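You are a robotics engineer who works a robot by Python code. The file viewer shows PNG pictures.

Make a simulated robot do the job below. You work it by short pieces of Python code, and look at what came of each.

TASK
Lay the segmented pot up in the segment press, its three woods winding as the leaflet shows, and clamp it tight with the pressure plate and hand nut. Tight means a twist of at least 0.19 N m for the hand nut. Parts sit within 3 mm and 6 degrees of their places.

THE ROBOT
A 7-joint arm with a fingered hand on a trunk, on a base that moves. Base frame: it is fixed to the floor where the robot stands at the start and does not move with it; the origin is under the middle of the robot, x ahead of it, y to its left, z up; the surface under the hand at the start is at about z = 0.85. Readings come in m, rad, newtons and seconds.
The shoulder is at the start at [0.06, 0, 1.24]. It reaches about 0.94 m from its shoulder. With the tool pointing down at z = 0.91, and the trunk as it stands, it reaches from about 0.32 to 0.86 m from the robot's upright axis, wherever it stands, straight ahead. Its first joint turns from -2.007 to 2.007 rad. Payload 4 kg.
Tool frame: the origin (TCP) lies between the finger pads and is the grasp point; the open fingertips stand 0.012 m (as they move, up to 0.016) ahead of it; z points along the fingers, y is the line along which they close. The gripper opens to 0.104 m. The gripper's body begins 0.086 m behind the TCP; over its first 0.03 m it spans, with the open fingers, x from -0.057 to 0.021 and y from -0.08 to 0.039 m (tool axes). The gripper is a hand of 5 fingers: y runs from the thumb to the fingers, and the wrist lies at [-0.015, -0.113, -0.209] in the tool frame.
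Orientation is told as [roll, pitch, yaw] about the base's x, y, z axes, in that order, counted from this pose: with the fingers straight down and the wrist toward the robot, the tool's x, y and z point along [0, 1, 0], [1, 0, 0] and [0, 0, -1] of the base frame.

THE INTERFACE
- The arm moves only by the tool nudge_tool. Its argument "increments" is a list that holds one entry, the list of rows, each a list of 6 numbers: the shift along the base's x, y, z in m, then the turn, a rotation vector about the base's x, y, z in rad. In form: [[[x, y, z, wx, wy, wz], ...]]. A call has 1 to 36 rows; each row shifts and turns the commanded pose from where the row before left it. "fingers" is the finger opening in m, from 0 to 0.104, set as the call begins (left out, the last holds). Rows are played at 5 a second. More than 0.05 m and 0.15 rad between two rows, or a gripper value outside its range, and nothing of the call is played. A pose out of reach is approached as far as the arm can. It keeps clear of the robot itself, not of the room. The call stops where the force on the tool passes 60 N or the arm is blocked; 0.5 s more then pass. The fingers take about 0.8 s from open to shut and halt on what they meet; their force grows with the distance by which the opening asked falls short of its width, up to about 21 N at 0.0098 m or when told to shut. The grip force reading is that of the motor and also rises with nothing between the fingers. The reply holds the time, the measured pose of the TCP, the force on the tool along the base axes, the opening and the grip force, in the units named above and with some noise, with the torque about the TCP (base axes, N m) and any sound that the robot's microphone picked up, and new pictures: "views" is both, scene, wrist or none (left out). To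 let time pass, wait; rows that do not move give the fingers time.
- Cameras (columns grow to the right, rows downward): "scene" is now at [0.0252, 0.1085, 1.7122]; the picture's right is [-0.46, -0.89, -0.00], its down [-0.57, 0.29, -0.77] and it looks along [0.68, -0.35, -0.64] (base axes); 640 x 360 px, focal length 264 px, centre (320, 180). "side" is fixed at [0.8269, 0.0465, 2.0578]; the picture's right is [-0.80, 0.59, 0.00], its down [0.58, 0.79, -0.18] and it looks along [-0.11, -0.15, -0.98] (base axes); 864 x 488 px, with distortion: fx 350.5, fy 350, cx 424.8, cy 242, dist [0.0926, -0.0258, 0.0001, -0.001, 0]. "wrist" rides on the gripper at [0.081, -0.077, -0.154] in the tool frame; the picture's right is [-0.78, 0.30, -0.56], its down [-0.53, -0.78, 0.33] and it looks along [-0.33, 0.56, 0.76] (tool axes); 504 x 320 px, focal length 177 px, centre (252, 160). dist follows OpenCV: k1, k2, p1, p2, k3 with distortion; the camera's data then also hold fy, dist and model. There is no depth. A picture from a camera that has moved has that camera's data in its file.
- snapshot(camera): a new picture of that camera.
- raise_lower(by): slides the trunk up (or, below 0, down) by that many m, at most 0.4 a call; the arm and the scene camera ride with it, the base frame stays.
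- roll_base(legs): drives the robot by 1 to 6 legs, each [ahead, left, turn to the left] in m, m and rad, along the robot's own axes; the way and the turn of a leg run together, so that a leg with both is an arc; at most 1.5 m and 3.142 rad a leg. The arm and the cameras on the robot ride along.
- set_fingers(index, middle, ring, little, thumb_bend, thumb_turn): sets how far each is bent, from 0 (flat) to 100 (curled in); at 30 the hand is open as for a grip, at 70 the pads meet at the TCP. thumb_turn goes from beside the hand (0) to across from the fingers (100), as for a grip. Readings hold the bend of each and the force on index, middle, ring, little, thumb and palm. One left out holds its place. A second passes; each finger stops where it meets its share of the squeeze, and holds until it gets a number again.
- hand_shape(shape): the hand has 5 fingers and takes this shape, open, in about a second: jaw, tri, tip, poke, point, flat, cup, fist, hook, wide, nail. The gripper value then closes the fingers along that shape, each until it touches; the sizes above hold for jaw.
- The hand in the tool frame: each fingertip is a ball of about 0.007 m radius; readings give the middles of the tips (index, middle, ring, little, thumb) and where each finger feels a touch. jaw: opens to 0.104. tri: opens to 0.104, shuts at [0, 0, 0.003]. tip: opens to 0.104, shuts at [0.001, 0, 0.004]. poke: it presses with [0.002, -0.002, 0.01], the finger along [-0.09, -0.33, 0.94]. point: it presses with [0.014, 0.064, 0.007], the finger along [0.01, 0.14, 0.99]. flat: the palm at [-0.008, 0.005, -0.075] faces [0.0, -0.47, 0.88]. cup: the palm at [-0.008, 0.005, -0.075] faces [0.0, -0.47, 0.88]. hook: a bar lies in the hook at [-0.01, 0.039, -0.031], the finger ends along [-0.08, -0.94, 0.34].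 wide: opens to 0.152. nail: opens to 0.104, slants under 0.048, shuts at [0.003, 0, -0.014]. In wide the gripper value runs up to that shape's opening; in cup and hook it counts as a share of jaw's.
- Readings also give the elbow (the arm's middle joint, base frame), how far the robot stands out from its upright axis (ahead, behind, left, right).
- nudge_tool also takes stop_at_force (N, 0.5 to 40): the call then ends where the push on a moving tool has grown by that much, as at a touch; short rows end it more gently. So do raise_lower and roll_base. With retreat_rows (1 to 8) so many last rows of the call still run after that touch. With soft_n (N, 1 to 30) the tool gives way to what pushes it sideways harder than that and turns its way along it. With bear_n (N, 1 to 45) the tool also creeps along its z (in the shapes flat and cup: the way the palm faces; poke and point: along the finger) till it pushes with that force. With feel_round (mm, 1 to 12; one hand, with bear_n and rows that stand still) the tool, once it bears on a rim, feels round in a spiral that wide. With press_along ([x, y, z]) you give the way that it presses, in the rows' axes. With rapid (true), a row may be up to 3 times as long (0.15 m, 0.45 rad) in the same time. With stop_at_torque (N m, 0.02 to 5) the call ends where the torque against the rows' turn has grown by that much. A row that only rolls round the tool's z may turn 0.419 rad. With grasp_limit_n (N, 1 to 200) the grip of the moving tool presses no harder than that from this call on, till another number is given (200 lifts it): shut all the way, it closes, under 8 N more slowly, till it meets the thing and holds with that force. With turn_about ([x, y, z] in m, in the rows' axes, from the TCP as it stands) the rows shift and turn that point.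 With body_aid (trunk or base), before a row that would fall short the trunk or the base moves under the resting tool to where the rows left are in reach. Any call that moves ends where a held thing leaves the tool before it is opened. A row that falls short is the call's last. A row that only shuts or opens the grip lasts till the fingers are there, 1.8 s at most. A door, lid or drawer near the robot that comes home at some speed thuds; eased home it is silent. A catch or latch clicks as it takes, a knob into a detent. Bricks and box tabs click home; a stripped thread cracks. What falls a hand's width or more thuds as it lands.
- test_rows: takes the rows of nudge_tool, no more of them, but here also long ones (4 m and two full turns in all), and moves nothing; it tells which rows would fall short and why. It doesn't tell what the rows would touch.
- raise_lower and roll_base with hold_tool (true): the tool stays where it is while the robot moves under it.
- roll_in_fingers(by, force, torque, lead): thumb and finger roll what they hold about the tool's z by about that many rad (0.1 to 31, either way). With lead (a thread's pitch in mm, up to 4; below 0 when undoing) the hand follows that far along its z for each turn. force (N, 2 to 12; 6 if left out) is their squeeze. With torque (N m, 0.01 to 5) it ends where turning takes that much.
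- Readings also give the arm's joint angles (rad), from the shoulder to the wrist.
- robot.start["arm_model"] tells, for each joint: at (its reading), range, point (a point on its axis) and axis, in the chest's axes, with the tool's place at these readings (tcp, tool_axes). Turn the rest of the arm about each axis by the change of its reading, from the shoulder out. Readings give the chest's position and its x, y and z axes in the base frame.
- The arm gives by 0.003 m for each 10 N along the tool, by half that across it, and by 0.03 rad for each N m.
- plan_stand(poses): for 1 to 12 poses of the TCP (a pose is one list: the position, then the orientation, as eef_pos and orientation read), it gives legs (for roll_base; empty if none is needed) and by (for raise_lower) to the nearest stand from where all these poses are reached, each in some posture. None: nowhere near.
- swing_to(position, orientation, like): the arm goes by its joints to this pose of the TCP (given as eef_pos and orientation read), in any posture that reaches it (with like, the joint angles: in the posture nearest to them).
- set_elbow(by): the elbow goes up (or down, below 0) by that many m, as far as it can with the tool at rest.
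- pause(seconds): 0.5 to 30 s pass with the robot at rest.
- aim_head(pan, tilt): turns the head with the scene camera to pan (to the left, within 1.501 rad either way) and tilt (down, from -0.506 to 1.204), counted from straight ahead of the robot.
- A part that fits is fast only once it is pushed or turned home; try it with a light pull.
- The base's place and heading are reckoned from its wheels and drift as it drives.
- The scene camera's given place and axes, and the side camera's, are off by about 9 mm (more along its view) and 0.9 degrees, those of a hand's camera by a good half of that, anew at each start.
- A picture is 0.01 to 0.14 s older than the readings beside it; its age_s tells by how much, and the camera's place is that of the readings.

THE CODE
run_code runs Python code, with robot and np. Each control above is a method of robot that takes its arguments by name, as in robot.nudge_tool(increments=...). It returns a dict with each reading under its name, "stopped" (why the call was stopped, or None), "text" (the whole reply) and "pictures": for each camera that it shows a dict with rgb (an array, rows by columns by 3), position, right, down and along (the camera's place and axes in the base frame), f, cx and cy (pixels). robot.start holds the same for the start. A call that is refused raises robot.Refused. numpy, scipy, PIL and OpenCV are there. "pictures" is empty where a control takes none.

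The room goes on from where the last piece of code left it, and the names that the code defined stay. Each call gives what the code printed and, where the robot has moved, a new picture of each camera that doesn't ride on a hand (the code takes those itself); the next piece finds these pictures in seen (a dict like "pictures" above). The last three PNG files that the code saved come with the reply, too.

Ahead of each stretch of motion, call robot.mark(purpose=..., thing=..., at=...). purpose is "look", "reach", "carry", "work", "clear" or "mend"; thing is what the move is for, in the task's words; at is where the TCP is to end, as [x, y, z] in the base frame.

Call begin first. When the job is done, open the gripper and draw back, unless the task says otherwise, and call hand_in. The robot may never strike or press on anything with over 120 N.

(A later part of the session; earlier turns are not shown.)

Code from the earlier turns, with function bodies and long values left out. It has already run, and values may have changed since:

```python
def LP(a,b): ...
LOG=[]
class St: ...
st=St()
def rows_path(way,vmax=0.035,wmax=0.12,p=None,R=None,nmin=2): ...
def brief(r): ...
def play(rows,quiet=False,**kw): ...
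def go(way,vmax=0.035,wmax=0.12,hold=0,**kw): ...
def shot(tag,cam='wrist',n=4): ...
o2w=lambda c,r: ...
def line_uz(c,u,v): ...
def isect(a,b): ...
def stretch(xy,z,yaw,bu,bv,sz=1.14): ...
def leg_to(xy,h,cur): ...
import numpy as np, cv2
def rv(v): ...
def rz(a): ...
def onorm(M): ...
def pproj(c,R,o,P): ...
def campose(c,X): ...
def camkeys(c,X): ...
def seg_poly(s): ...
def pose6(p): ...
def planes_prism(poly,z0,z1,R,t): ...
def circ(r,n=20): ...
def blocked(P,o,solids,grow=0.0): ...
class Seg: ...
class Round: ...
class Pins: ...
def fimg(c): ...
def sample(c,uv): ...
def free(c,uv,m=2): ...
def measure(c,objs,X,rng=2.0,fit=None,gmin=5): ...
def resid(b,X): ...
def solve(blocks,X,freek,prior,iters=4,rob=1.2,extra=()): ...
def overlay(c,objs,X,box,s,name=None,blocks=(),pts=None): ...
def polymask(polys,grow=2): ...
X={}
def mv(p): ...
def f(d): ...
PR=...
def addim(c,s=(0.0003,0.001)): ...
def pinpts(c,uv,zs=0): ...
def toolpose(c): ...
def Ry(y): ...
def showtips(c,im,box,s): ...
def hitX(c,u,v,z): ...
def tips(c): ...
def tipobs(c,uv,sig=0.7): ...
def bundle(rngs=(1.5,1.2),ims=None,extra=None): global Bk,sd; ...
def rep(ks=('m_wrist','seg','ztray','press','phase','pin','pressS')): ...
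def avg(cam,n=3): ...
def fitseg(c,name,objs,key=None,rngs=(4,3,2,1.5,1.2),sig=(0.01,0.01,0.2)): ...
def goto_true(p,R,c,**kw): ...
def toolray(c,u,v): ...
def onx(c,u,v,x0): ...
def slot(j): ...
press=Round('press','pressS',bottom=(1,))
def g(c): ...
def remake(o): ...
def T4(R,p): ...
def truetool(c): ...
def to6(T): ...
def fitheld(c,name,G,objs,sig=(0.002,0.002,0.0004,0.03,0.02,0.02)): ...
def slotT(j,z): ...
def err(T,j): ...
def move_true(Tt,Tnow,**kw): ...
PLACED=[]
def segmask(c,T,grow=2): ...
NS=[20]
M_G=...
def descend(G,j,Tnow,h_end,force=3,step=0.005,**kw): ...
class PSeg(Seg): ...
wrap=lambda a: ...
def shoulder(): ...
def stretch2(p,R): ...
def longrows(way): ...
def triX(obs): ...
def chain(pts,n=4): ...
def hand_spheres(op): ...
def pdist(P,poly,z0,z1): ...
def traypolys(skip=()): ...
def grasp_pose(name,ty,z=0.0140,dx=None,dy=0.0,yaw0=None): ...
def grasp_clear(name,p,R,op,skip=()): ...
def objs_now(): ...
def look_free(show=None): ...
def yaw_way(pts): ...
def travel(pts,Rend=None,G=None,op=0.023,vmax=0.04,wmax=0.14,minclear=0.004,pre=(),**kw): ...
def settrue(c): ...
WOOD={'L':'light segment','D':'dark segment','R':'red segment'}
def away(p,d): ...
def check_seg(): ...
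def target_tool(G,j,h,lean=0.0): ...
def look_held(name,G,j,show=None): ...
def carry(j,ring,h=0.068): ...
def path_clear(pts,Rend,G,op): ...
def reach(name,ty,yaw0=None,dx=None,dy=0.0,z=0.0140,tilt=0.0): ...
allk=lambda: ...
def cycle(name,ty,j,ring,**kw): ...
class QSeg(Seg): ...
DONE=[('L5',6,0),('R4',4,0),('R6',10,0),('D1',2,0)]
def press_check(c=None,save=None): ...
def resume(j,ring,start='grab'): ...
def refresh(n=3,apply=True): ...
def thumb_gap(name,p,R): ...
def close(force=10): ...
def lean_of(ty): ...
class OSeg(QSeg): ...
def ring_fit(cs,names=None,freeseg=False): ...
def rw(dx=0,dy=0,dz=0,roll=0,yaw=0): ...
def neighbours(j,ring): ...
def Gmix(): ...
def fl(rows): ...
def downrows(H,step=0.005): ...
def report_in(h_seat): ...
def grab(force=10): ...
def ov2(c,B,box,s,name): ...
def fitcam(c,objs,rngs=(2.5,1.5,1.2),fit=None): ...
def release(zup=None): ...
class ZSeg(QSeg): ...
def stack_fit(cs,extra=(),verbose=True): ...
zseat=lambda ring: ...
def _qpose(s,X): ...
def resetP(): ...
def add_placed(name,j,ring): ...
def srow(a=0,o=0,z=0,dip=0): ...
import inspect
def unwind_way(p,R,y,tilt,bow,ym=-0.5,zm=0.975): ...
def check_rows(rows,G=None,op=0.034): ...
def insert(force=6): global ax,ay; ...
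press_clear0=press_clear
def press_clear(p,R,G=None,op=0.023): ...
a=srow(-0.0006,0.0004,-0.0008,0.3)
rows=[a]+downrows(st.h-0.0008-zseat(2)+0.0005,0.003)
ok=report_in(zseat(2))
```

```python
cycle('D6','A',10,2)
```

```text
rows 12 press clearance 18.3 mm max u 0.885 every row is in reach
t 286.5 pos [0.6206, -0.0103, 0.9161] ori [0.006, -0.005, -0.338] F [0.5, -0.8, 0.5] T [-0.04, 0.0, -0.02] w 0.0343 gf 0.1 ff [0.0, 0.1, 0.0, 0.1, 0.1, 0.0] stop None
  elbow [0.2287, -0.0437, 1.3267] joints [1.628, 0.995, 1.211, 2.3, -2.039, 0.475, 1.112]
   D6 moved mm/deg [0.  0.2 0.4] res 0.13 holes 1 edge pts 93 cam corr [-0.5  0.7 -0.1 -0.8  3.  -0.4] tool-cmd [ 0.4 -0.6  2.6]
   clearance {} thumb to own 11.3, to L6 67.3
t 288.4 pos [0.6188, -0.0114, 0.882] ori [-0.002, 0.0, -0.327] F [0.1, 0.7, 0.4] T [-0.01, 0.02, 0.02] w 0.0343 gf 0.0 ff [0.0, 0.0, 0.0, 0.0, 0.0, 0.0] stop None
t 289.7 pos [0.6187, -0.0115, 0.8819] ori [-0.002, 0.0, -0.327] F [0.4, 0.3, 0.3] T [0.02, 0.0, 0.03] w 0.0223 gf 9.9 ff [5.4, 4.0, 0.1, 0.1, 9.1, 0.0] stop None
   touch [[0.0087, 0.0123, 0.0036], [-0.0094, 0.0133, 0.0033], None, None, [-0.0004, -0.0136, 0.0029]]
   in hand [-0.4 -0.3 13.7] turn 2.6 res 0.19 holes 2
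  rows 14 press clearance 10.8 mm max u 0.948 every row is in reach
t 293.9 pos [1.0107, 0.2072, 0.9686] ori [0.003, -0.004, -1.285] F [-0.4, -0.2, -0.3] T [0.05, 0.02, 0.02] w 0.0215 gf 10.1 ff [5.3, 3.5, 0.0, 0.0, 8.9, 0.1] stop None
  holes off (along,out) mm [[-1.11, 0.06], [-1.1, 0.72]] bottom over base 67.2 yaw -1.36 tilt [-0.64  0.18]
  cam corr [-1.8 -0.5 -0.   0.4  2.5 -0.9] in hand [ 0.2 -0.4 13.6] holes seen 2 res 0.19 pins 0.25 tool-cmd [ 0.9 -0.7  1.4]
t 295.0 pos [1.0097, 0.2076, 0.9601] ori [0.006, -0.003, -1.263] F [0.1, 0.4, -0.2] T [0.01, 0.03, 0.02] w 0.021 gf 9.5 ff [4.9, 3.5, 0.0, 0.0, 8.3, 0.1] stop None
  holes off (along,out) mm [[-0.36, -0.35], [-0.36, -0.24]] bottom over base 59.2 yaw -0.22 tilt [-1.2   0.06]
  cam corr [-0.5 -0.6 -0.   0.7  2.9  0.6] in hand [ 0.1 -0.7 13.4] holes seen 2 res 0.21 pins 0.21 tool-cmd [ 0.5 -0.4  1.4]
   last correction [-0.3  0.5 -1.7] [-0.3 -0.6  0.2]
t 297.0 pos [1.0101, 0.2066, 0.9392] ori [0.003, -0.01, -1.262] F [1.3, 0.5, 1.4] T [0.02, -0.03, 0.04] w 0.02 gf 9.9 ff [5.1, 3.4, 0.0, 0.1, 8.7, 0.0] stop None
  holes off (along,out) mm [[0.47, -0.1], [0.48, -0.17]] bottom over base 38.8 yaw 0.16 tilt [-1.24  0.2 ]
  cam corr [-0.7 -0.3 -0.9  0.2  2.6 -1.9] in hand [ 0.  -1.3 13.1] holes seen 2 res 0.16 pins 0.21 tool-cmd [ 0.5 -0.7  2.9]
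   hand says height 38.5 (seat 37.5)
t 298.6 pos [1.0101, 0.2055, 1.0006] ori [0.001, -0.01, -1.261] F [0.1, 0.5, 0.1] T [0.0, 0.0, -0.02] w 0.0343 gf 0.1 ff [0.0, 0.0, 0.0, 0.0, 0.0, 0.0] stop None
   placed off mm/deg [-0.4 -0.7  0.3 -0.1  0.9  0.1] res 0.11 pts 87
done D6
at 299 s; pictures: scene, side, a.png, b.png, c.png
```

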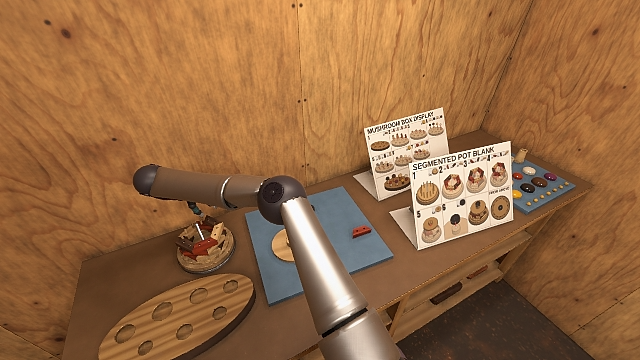

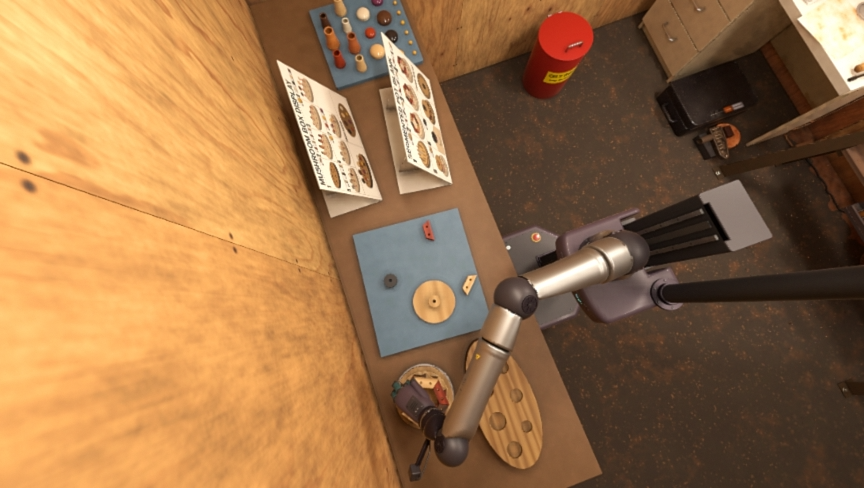

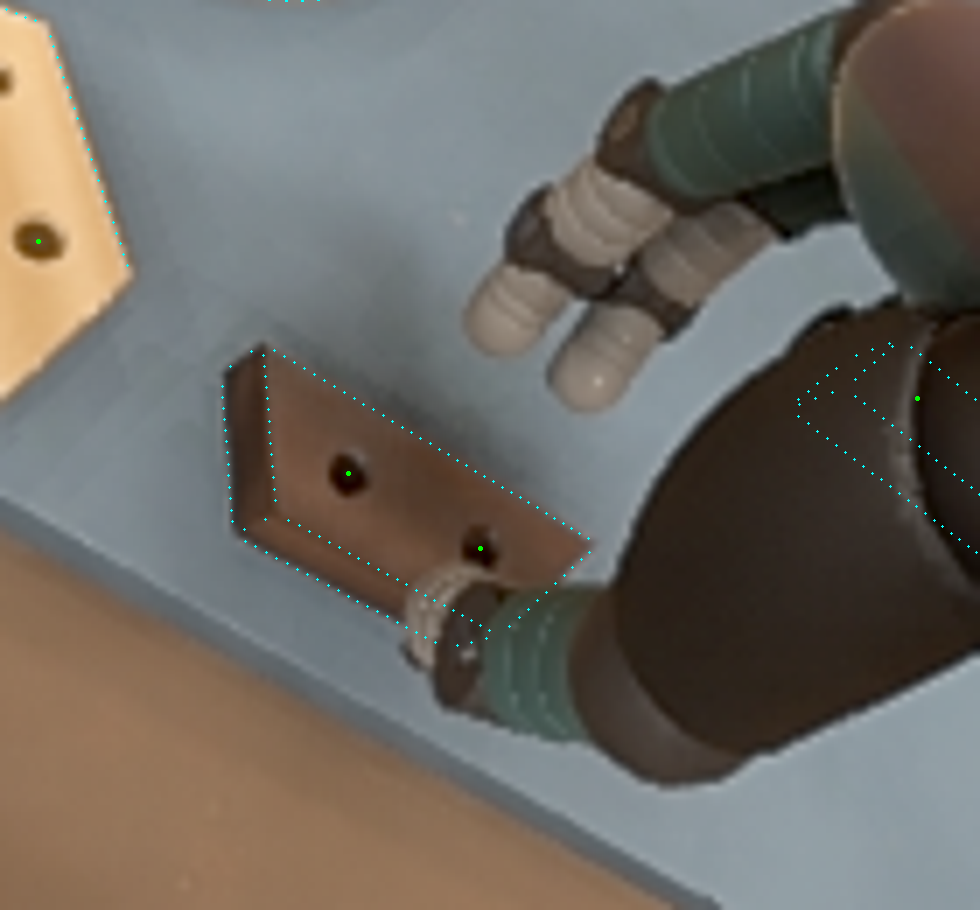

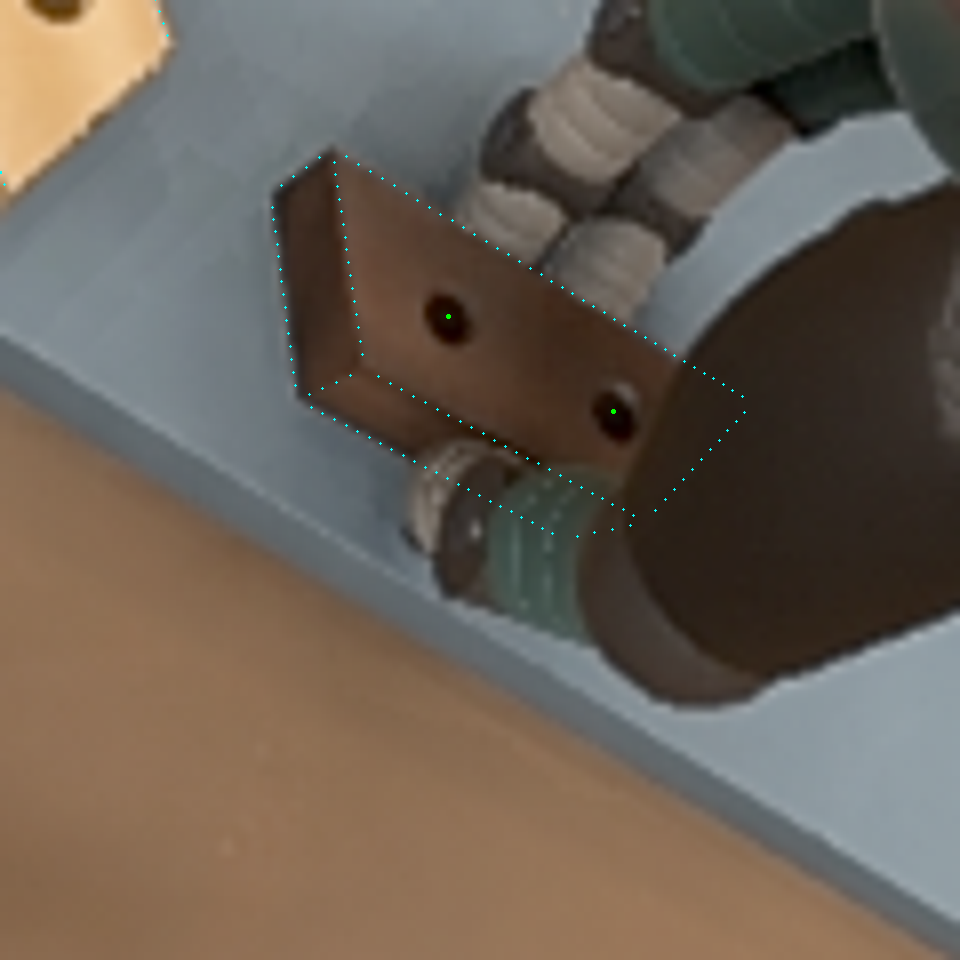

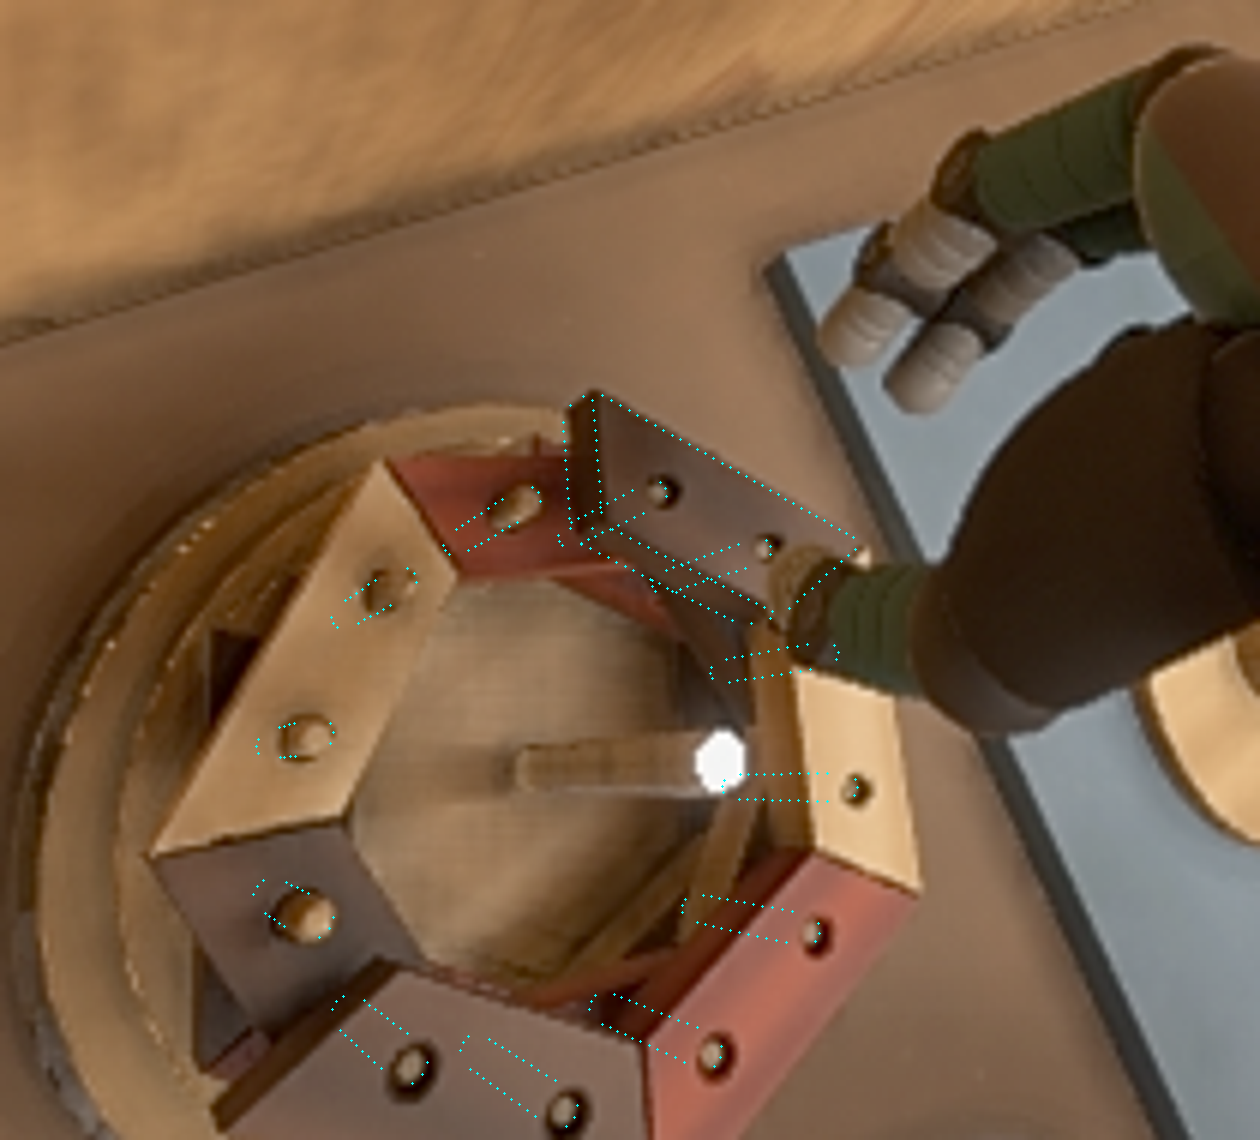

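```python
cycle('R5','A',0,2,yaw0=-3.53)
```

```text
rows 18 press clearance 23.4 mm max u 0.947 every row is in reach
t 303.5 pos [0.6622, -0.1633, 0.916] ori [0.007, -0.001, 2.764] F [0.5, -1.2, -0.1] T [0.0, -0.01, 0.02] w 0.0339 gf 0.0 ff [0.0, 0.0, 0.0, 0.0, 0.1, 0.0] stop None
  elbow [0.5341, 0.0048, 1.2994] joints [0.543, 1.093, 0.15, 1.005, -0.342, 1.674, 2.876]
   R5 moved mm/deg [-0.  -0.2  0.2] res 0.09 holes 1 edge pts 89 cam corr [ 0.4  0.7  0.5  0.3 -0.7  1.2] tool-cmd [-1.1 -1.3  2.4]
   clearance {} thumb to own 11.3, to plate 168.3
t 305.5 pos [0.6655, -0.1609, 0.8817] ori [-0.004, 0.0, 2.761] F [0.1, 0.9, 0.2] T [0.0, 0.04, 0.03] w 0.0339 gf 0.0 ff [0.1, 0.1, 0.0, 0.0, 0.1, 0.0] stop None
t 307.2 pos [0.6652, -0.1606, 0.8815] ori [-0.004, -0.002, 2.761] F [0.4, 0.5, -0.1] T [0.01, 0.01, -0.02] w 0.02 gf 9.5 ff [4.1, 5.2, 0.0, 0.1, 9.3, 0.0] stop None
   touch [[0.0093, 0.0112, 0.0034], [-0.0074, 0.0093, 0.0045], None, None, [-0.0004, -0.0156, 0.0026]]
   in hand [ 0.6 -1.4 14.9] turn -2.8 res 0.09 holes 2
  rows 27 press clearance 9.6 mm max u 0.998 every row is in reach
t 314.1 pos [1.0456, 0.2468, 0.9686] ori [-0.002, 0.005, -0.146] F [-0.1, 0.0, 0.5] T [-0.01, 0.0, -0.04] w 0.0191 gf 9.9 ff [4.3, 5.1, 0.1, 0.1, 9.2, 0.0] stop None
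  holes off (along,out) mm [[-2.25, 0.71], [-2.25, 0.34]] bottom over base 65.9 yaw 0.77 tilt [-1.58  0.83]
  cam corr [-0.6 -0.6  1.1  0.2 -3.5  0.4] in hand [ 0.8 -1.7 14.6] holes seen 2 res 0.15 pins 0.23 tool-cmd [1.1 0.  0.9]
t 315.0 pos [1.0448, 0.2452, 0.9625] ori [0.008, -0.013, -0.156] F [0.3, -0.2, 0.0] T [0.0, 0.01, 0.01] w 0.0191 gf 9.9 ff [4.3, 5.0, 0.0, 0.0, 9.3, 0.1] stop None
  holes off (along,out) mm [[-0.18, -0.09], [-0.17, -0.21]] bottom over base 59.0 yaw 0.26 tilt [-0.92  1.48]
  cam corr [ 0.1 -0.7  1.5  0.8 -2.   1.5] in hand [ 0.9 -2.  14.4] holes seen 2 res 0.17 pins 0.18 tool-cmd [ 0.7 -0.7  0.7]
   last correction [-0.7  0.4 -1.5] [-0.3 -0.  -0.3]
t 317.2 pos [1.0458, 0.245, 0.9401] ori [-0.015, -0.018, -0.163] F [1.8, 0.2, 1.6] T [0.0, -0.03, -0.01] w 0.0191 gf 10.2 ff [5.2, 6.3, 0.0, 0.0, 9.0, 0.0] stop None
  holes off (along,out) mm [[0.46, 0.16], [0.46, 0.59]] bottom over base 37.7 yaw -0.89 tilt [-0.39 -0.32]
  cam corr [-0.7  0.2  0.5 -1.5  0.2  0.6] in hand [ 1.  -1.8 14.1] holes seen 2 res 0.19 pins 0.64 tool-cmd [ 0.5 -0.9  1.1]
   hand says height 37.4 (seat 37.5)
t 318.8 pos [1.0457, 0.2458, 1.0023] ori [-0.015, -0.016, -0.163] F [0.7, 0.2, 0.0] T [-0.02, -0.01, -0.01] w 0.035 gf 0.0 ff [0.0, 0.0, 0.0, 0.0, 0.1, 0.0] stop None
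   placed off mm/deg [-0.1  0.5  1.8 -0.3 -0.1 -0.5] res 0.13 pts 85
done R5
at 319 s; pictures: scene, side, a.png, b.png, c.png
```

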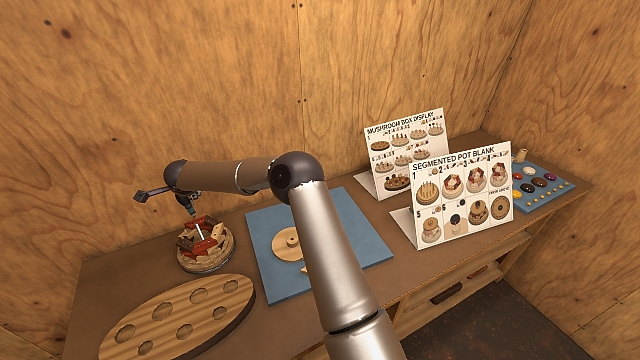

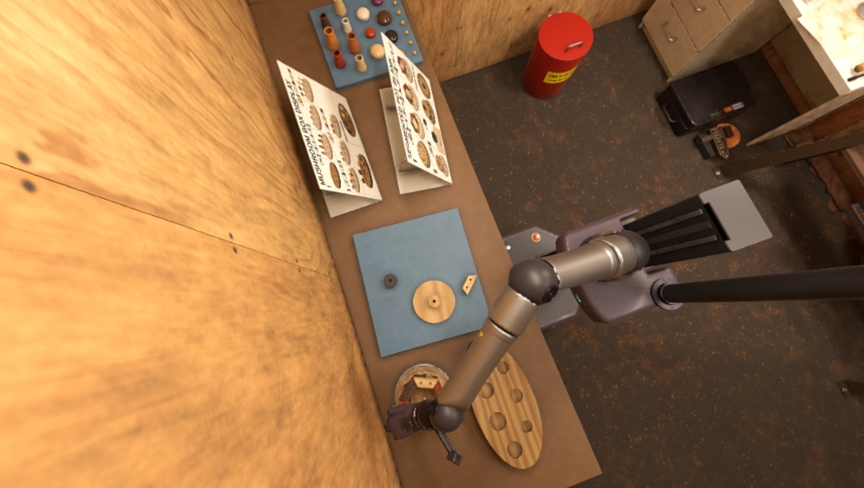

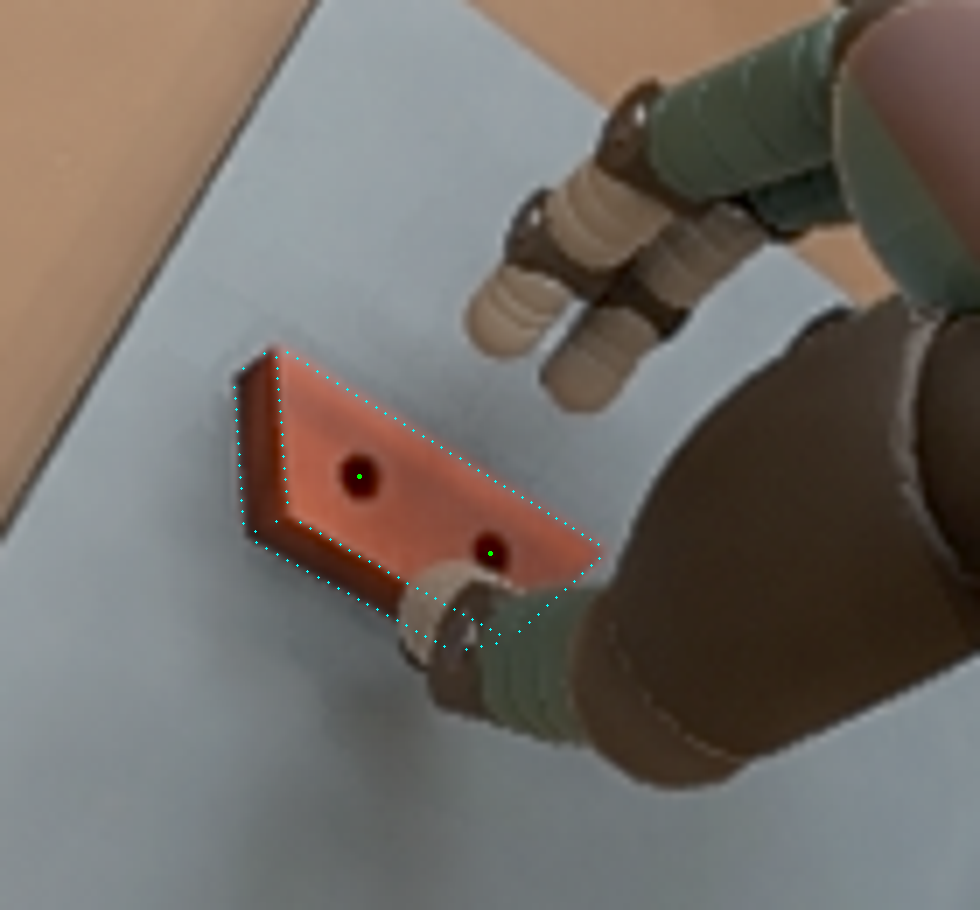

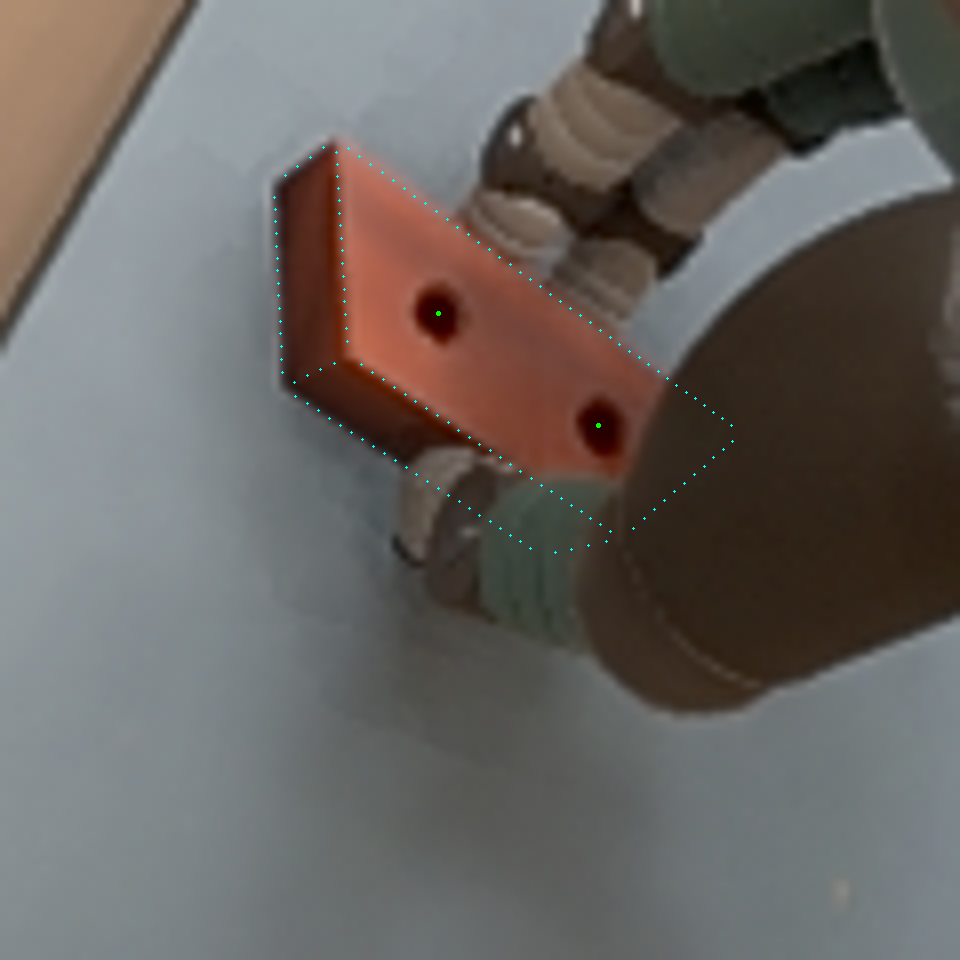

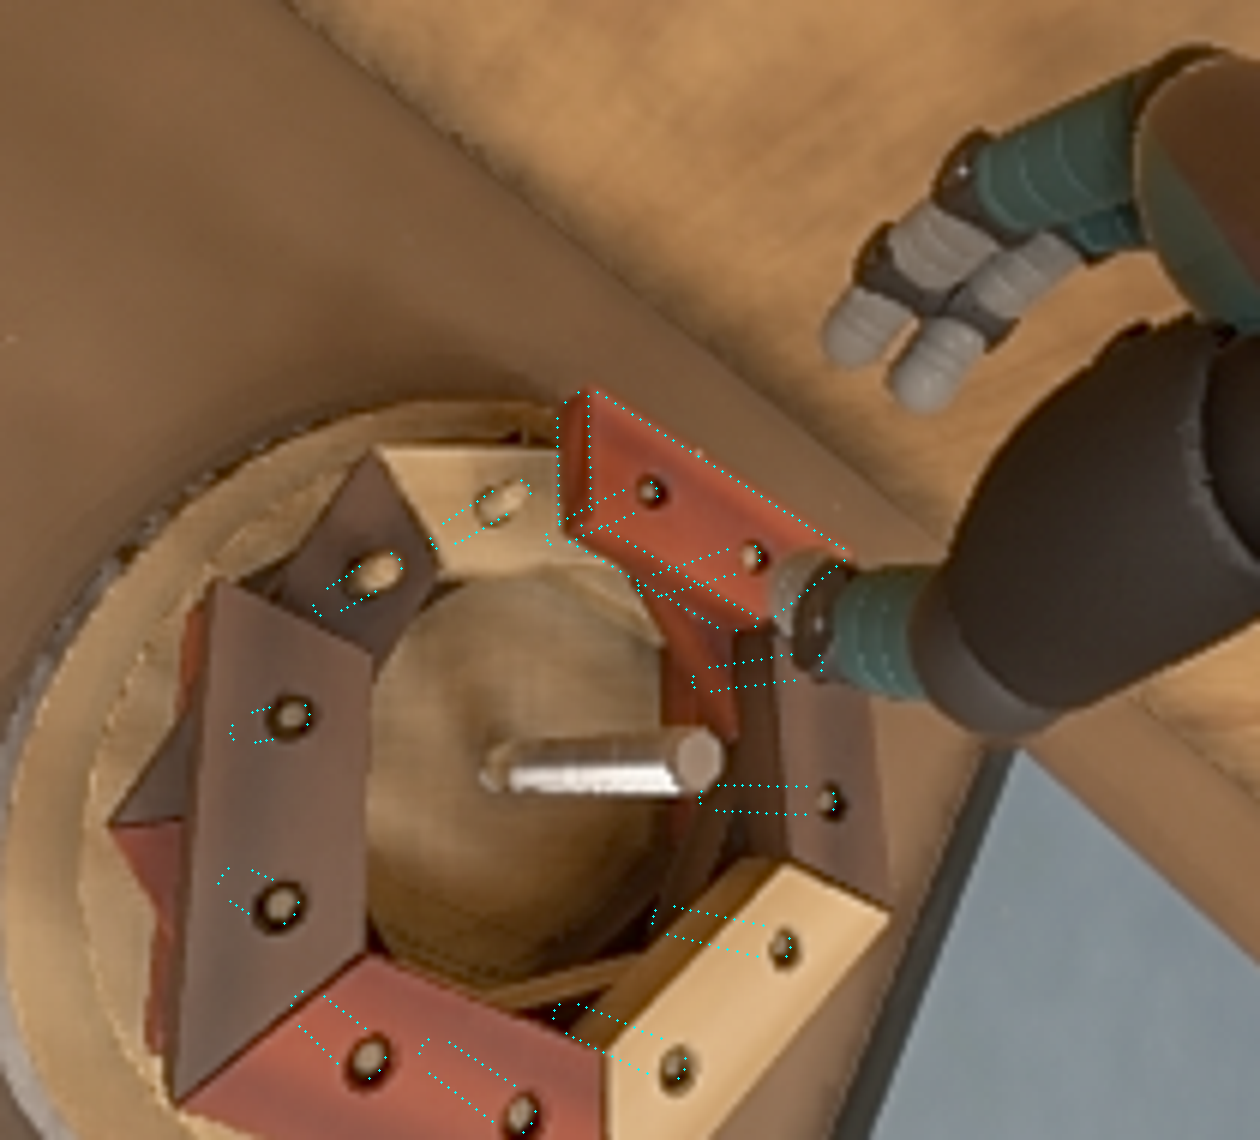

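```python
cs=[c for c in LOG if c['cam']=='wrist' and c['tag'][0]=='f' and 'objs' in c][-4:]
Ys=stack_fit(cs)
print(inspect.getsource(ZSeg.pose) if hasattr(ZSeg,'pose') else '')
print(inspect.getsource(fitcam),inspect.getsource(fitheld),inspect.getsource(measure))
```

```text
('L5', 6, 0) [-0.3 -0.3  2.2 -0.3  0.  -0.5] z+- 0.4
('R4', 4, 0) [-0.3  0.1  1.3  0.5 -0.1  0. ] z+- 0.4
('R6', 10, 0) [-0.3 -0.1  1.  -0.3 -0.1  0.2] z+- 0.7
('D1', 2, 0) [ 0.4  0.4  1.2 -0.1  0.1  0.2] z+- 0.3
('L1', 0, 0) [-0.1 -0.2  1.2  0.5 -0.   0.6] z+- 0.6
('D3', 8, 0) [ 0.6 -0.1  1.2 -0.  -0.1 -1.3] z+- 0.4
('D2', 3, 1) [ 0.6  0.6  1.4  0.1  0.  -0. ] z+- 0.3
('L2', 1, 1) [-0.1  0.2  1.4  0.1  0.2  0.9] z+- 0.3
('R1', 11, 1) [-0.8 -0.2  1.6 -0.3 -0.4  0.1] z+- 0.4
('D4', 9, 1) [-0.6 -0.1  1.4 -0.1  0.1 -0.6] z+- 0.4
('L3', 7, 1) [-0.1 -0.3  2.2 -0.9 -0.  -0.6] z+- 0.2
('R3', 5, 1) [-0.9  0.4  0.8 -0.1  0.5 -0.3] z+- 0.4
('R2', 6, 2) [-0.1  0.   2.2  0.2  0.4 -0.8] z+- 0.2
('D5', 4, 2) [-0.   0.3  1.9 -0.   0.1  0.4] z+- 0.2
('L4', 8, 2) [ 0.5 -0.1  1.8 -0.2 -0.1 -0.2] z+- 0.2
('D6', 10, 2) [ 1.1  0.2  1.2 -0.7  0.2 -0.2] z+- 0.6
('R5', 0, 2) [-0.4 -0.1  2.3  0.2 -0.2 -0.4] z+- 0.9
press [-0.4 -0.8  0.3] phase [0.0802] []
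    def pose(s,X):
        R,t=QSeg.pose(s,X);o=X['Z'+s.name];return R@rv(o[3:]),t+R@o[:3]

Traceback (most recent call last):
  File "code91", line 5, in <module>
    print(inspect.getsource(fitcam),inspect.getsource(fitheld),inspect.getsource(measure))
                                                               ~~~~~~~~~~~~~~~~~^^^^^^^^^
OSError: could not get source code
at 319 s; pictures: none, as the robot has not moved
```

```python
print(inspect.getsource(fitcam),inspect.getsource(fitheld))
def adopt(Y,cs):
    for k in ['press','phase']+['n_'+c['tag'] for c in cs]: X[k]=Y[k].copy()
    for d in DONE: X['P'+d[0]]=to6(T4(*ZSeg(*d).pose(Y)))
    settrue(st.c)
adopt(Ys,cs)
ok=reach('L6','A',dx=0.0) and grab() and carry(2,2);print(ok)
```

```text
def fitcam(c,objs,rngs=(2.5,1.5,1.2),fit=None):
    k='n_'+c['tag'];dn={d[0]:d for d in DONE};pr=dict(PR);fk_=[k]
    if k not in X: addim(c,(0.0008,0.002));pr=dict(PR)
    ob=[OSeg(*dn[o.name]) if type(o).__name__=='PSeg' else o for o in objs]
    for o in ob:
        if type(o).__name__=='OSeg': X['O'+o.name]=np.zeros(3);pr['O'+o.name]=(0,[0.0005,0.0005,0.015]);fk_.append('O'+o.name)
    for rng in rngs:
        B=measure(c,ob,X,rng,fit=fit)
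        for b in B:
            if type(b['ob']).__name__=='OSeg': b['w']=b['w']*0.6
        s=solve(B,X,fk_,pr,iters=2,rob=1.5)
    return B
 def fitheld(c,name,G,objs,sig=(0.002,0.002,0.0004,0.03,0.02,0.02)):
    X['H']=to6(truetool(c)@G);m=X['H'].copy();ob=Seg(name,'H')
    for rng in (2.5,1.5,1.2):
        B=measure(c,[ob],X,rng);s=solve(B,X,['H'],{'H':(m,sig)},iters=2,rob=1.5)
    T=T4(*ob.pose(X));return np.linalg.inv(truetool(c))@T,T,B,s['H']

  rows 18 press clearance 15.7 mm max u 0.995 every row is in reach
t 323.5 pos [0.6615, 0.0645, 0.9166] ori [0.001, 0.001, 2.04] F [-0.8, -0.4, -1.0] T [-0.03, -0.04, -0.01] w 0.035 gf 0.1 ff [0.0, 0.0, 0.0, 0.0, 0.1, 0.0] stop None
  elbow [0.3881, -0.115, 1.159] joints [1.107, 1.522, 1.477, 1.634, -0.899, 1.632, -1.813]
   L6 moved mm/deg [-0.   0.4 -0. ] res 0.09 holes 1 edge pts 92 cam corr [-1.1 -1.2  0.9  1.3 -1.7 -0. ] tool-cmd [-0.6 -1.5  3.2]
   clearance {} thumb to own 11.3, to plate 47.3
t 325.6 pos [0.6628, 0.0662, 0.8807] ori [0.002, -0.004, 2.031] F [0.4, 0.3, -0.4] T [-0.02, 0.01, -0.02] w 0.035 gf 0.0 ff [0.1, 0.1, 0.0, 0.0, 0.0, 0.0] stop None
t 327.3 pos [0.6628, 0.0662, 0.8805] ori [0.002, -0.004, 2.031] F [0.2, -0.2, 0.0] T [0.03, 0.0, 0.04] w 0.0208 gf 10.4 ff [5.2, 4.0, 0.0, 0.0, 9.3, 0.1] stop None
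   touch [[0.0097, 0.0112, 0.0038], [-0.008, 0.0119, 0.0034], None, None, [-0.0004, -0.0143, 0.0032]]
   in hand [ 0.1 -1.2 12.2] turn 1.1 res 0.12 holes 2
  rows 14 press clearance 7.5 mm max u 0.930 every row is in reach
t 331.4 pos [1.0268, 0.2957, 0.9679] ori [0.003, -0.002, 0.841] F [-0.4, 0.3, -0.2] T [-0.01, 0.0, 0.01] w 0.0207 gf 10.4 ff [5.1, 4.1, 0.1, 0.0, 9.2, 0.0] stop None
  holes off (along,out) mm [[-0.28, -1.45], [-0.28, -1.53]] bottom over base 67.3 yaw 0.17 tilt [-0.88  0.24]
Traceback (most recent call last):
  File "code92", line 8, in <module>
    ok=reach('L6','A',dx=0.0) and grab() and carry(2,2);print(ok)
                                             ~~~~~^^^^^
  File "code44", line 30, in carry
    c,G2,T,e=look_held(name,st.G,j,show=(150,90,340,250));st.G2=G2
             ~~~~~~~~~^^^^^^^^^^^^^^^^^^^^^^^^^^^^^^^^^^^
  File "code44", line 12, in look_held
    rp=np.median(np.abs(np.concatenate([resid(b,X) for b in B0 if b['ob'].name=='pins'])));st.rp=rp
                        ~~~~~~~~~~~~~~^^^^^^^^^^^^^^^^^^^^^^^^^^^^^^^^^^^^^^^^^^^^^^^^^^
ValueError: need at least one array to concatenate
at 331 s; pictures: scene, side, a.png, b.png
```

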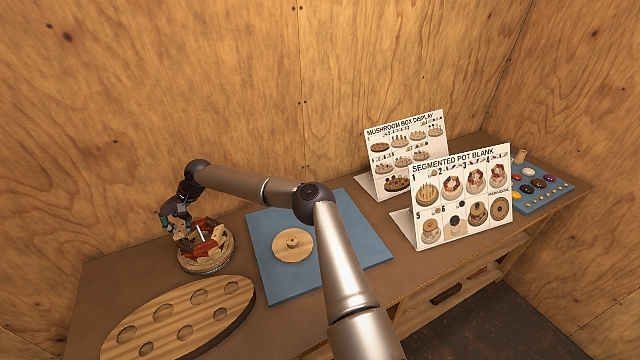

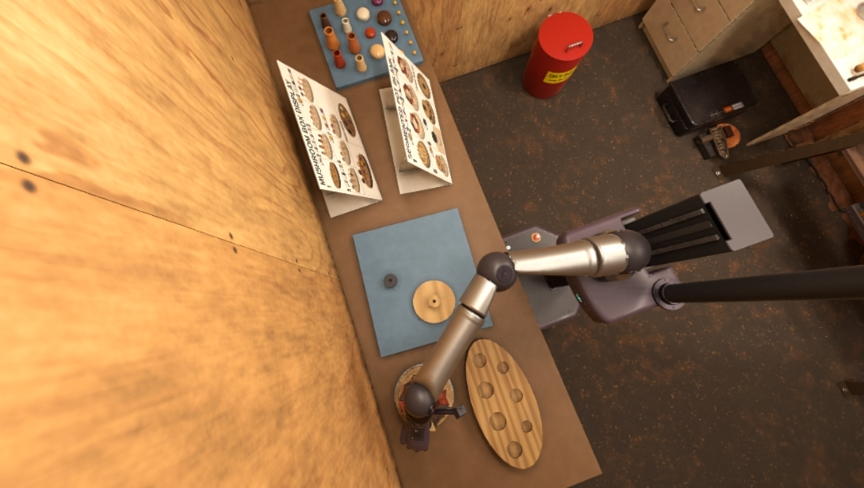

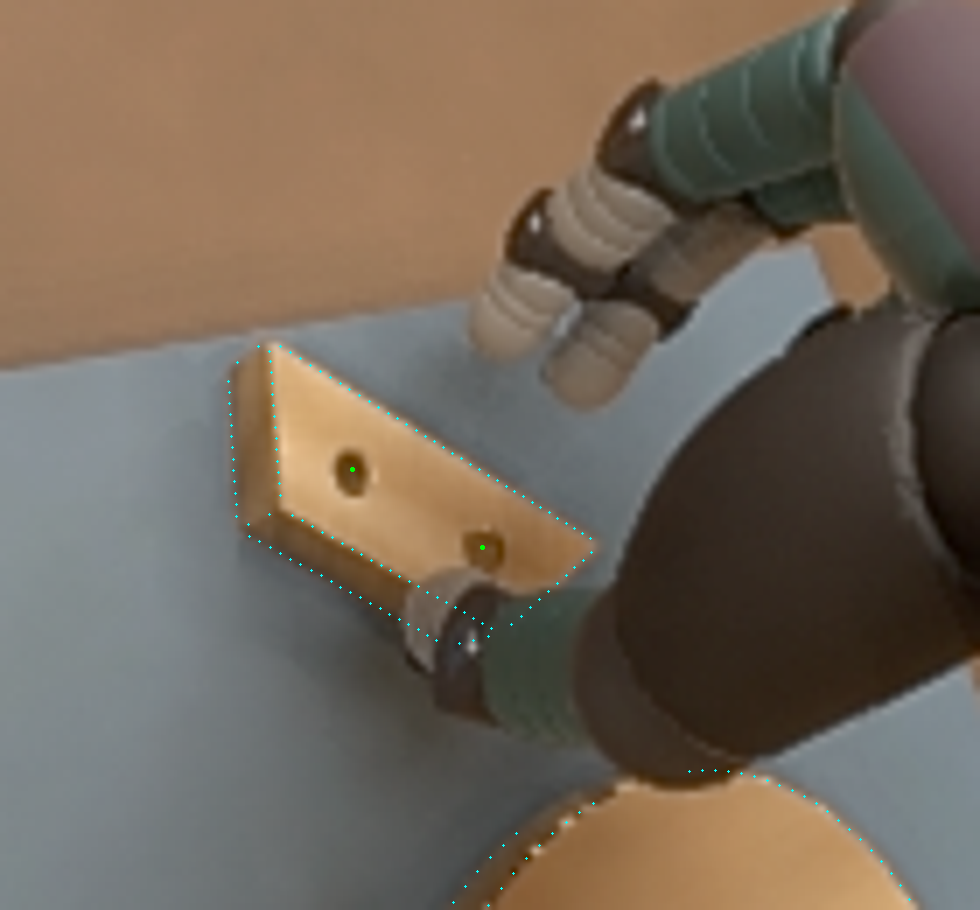

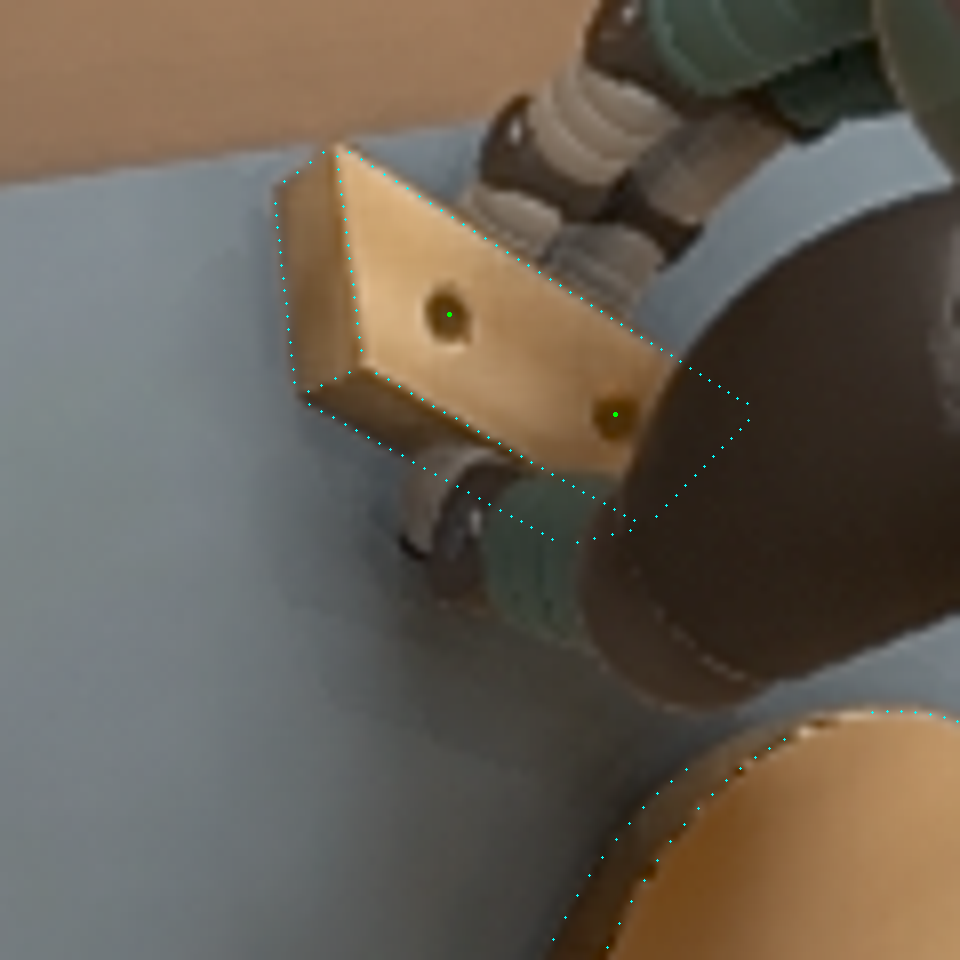

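```python
for d in DONE: X['Z'+d[0]]=Ys['Z'+d[0]].copy()
def zobjs(objs):
    dn={d[0]:d for d in DONE};return [ZSeg(*dn[o.name]) if type(o).__name__=='PSeg' else o for o in objs]
def fitcam2(c,objs,rngs=(2.5,1.5,1.2),fit=None,extra=(),pr2={}):
    k='n_'+c['tag'];pr=dict(PR);pr.update(pr2)
    for rng in rngs:
        B=measure(c,zobjs(objs),X,rng,fit=fit);s=solve(B,X,[k]+list(extra),pr,iters=2,rob=1.5)
    return B
def look_held(name,G,j,show=None):
    NS[0]+=1;c=shot('h%d'%NS[0]);addim(c,(0.0008,0.002))
    c['mask']=M_G|segmask(c,truetool(c)@G,3);c['objs']=objs_now()
    B0=fitcam2(c,c['objs']);settrue(c);ch=dict(c);ch['mask']=M_G
    G2,T,B,s=fitheld(ch,name,G,[]);e=err(T,j);st.c=c;st.res=np.median(np.abs(np.concatenate([resid(b,X) for b in B])));st.nh=sum(len(b['pt'])//2 for b in B if b.get('hole'))
    st.rp=np.median(np.abs(np.concatenate([resid(b,X) for b in B0])))
    print('  cam corr',np.round(X['n_'+c['tag']]*1000,1),'in hand',np.round(G2[:3,3]*1000,1),'holes seen',st.nh,'res %.2f stack %.2f'%(st.res,st.rp),'tool-cmd',np.round((st.true[:3,3]-st.p)*1000,1))
    if show: overlay(g(c),[press,Seg(name,'H')]+[o for o in zobjs(PLACED) if o.name in [d[0] for d in DONE if d[2]==2]],X,show,6,'c.png')
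    return c,G2,T,e
c,G2,T,e=look_held('L6',st.G,2,show=(130,120,330,310));st.G2=G2
```

```text
holes off (along,out) mm [[-0.05, -1.16], [-0.05, -1.19]] bottom over base 68.1 yaw 0.05 tilt [-1.04  0.28]
  cam corr [ 0.4 -0.1  1.  -5.8 -3.1  0.6] in hand [ 0.7 -1.3 12.1] holes seen 2 res 0.14 stack 0.21 tool-cmd [-0.9 -1.7  1.3]
at 331 s; pictures: c.png
```

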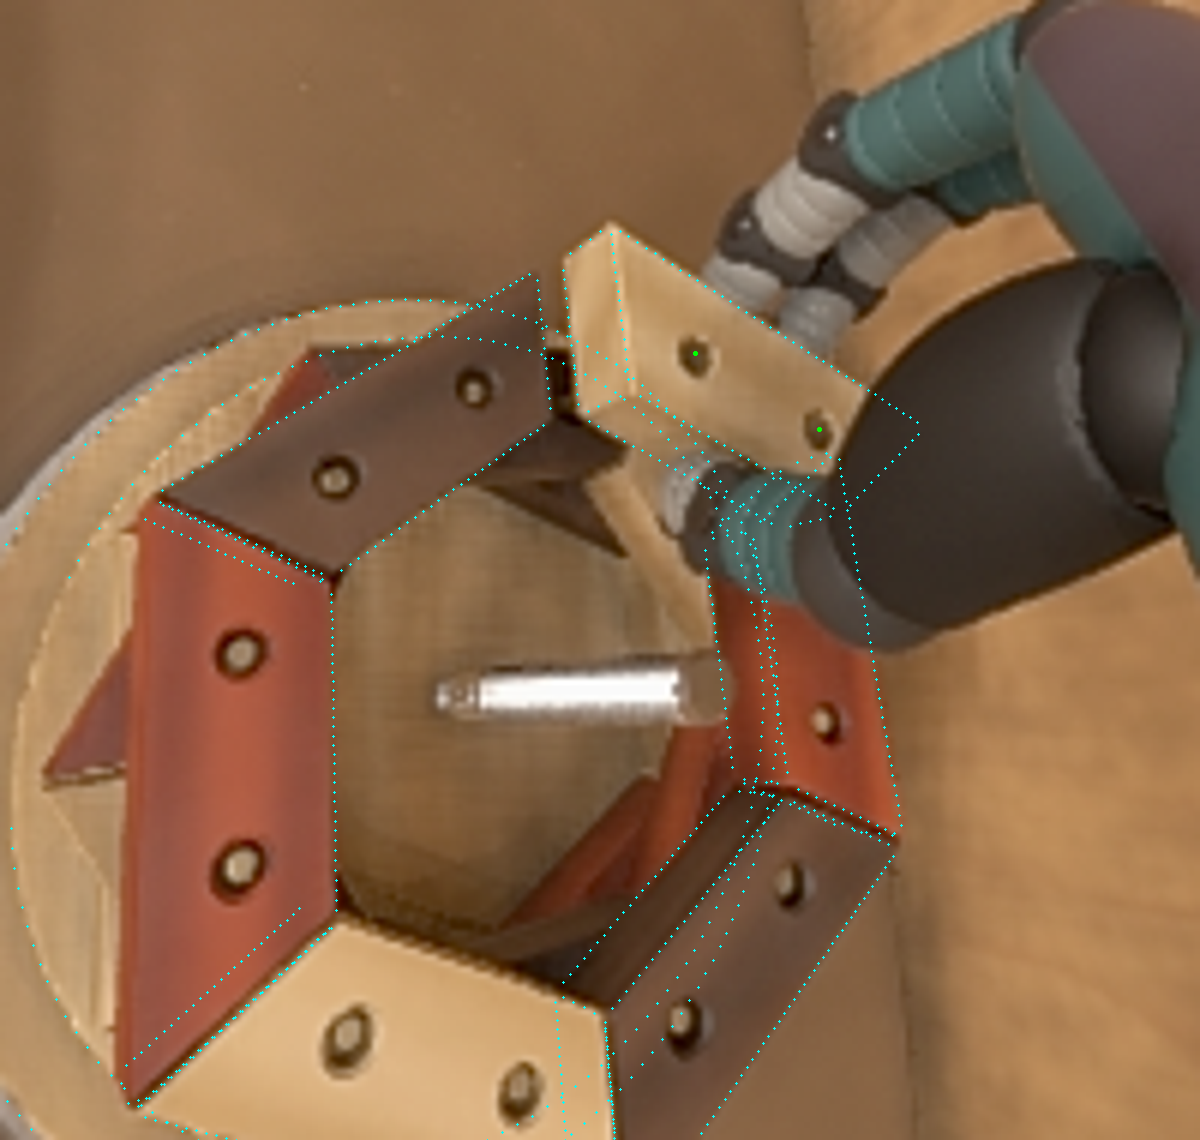

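```python
ok=insert();print(ok)
```

```text
t 332.3 pos [1.0275, 0.2954, 0.9594] ori [0.006, -0.007, 0.84] F [-0.1, 0.2, -0.5] T [-0.04, 0.03, -0.02] w 0.0207 gf 9.9 ff [5.2, 4.1, 0.0, 0.0, 9.2, 0.0] stop None
  holes off (along,out) mm [[0.03, -0.75], [0.03, -0.72]] bottom over base 59.9 yaw -0.06 tilt [-0.95  0.23]
  cam corr [ 1.  -0.  -0.2 -6.  -3.  -0.4] in hand [ 0.7 -1.5 11.9] holes seen 2 res 0.15 stack 0.21 tool-cmd [-1.6 -2.5  2. ]
   last correction [-0.1  1.2 -2.4] [ 0.2 -0.5  0.1]
t 334.4 pos [1.0303, 0.2971, 0.9374] ori [-0.001, -0.019, 0.839] F [-0.4, 0.0, 3.3] T [-0.04, 0.01, -0.04] w 0.0208 gf 10.1 ff [5.1, 4.1, 0.0, 0.0, 10.2, 0.0] stop None
  holes off (along,out) mm [[-0.38, 1.1], [-0.38, 0.96]] bottom over base 38.5 yaw 0.29 tilt [-0.94  0.25]
  cam corr [ 1.5 -0.3 -0.9 -6.1 -3.4  0.8] in hand [ 1.4 -1.7 11.5] holes seen 2 res 0.14 stack 0.26 tool-cmd [-0.9 -2.3  3.2]
   hand says height 38.2 (seat 37.5)
True
at 334 s; pictures: scene, side, c.png
```

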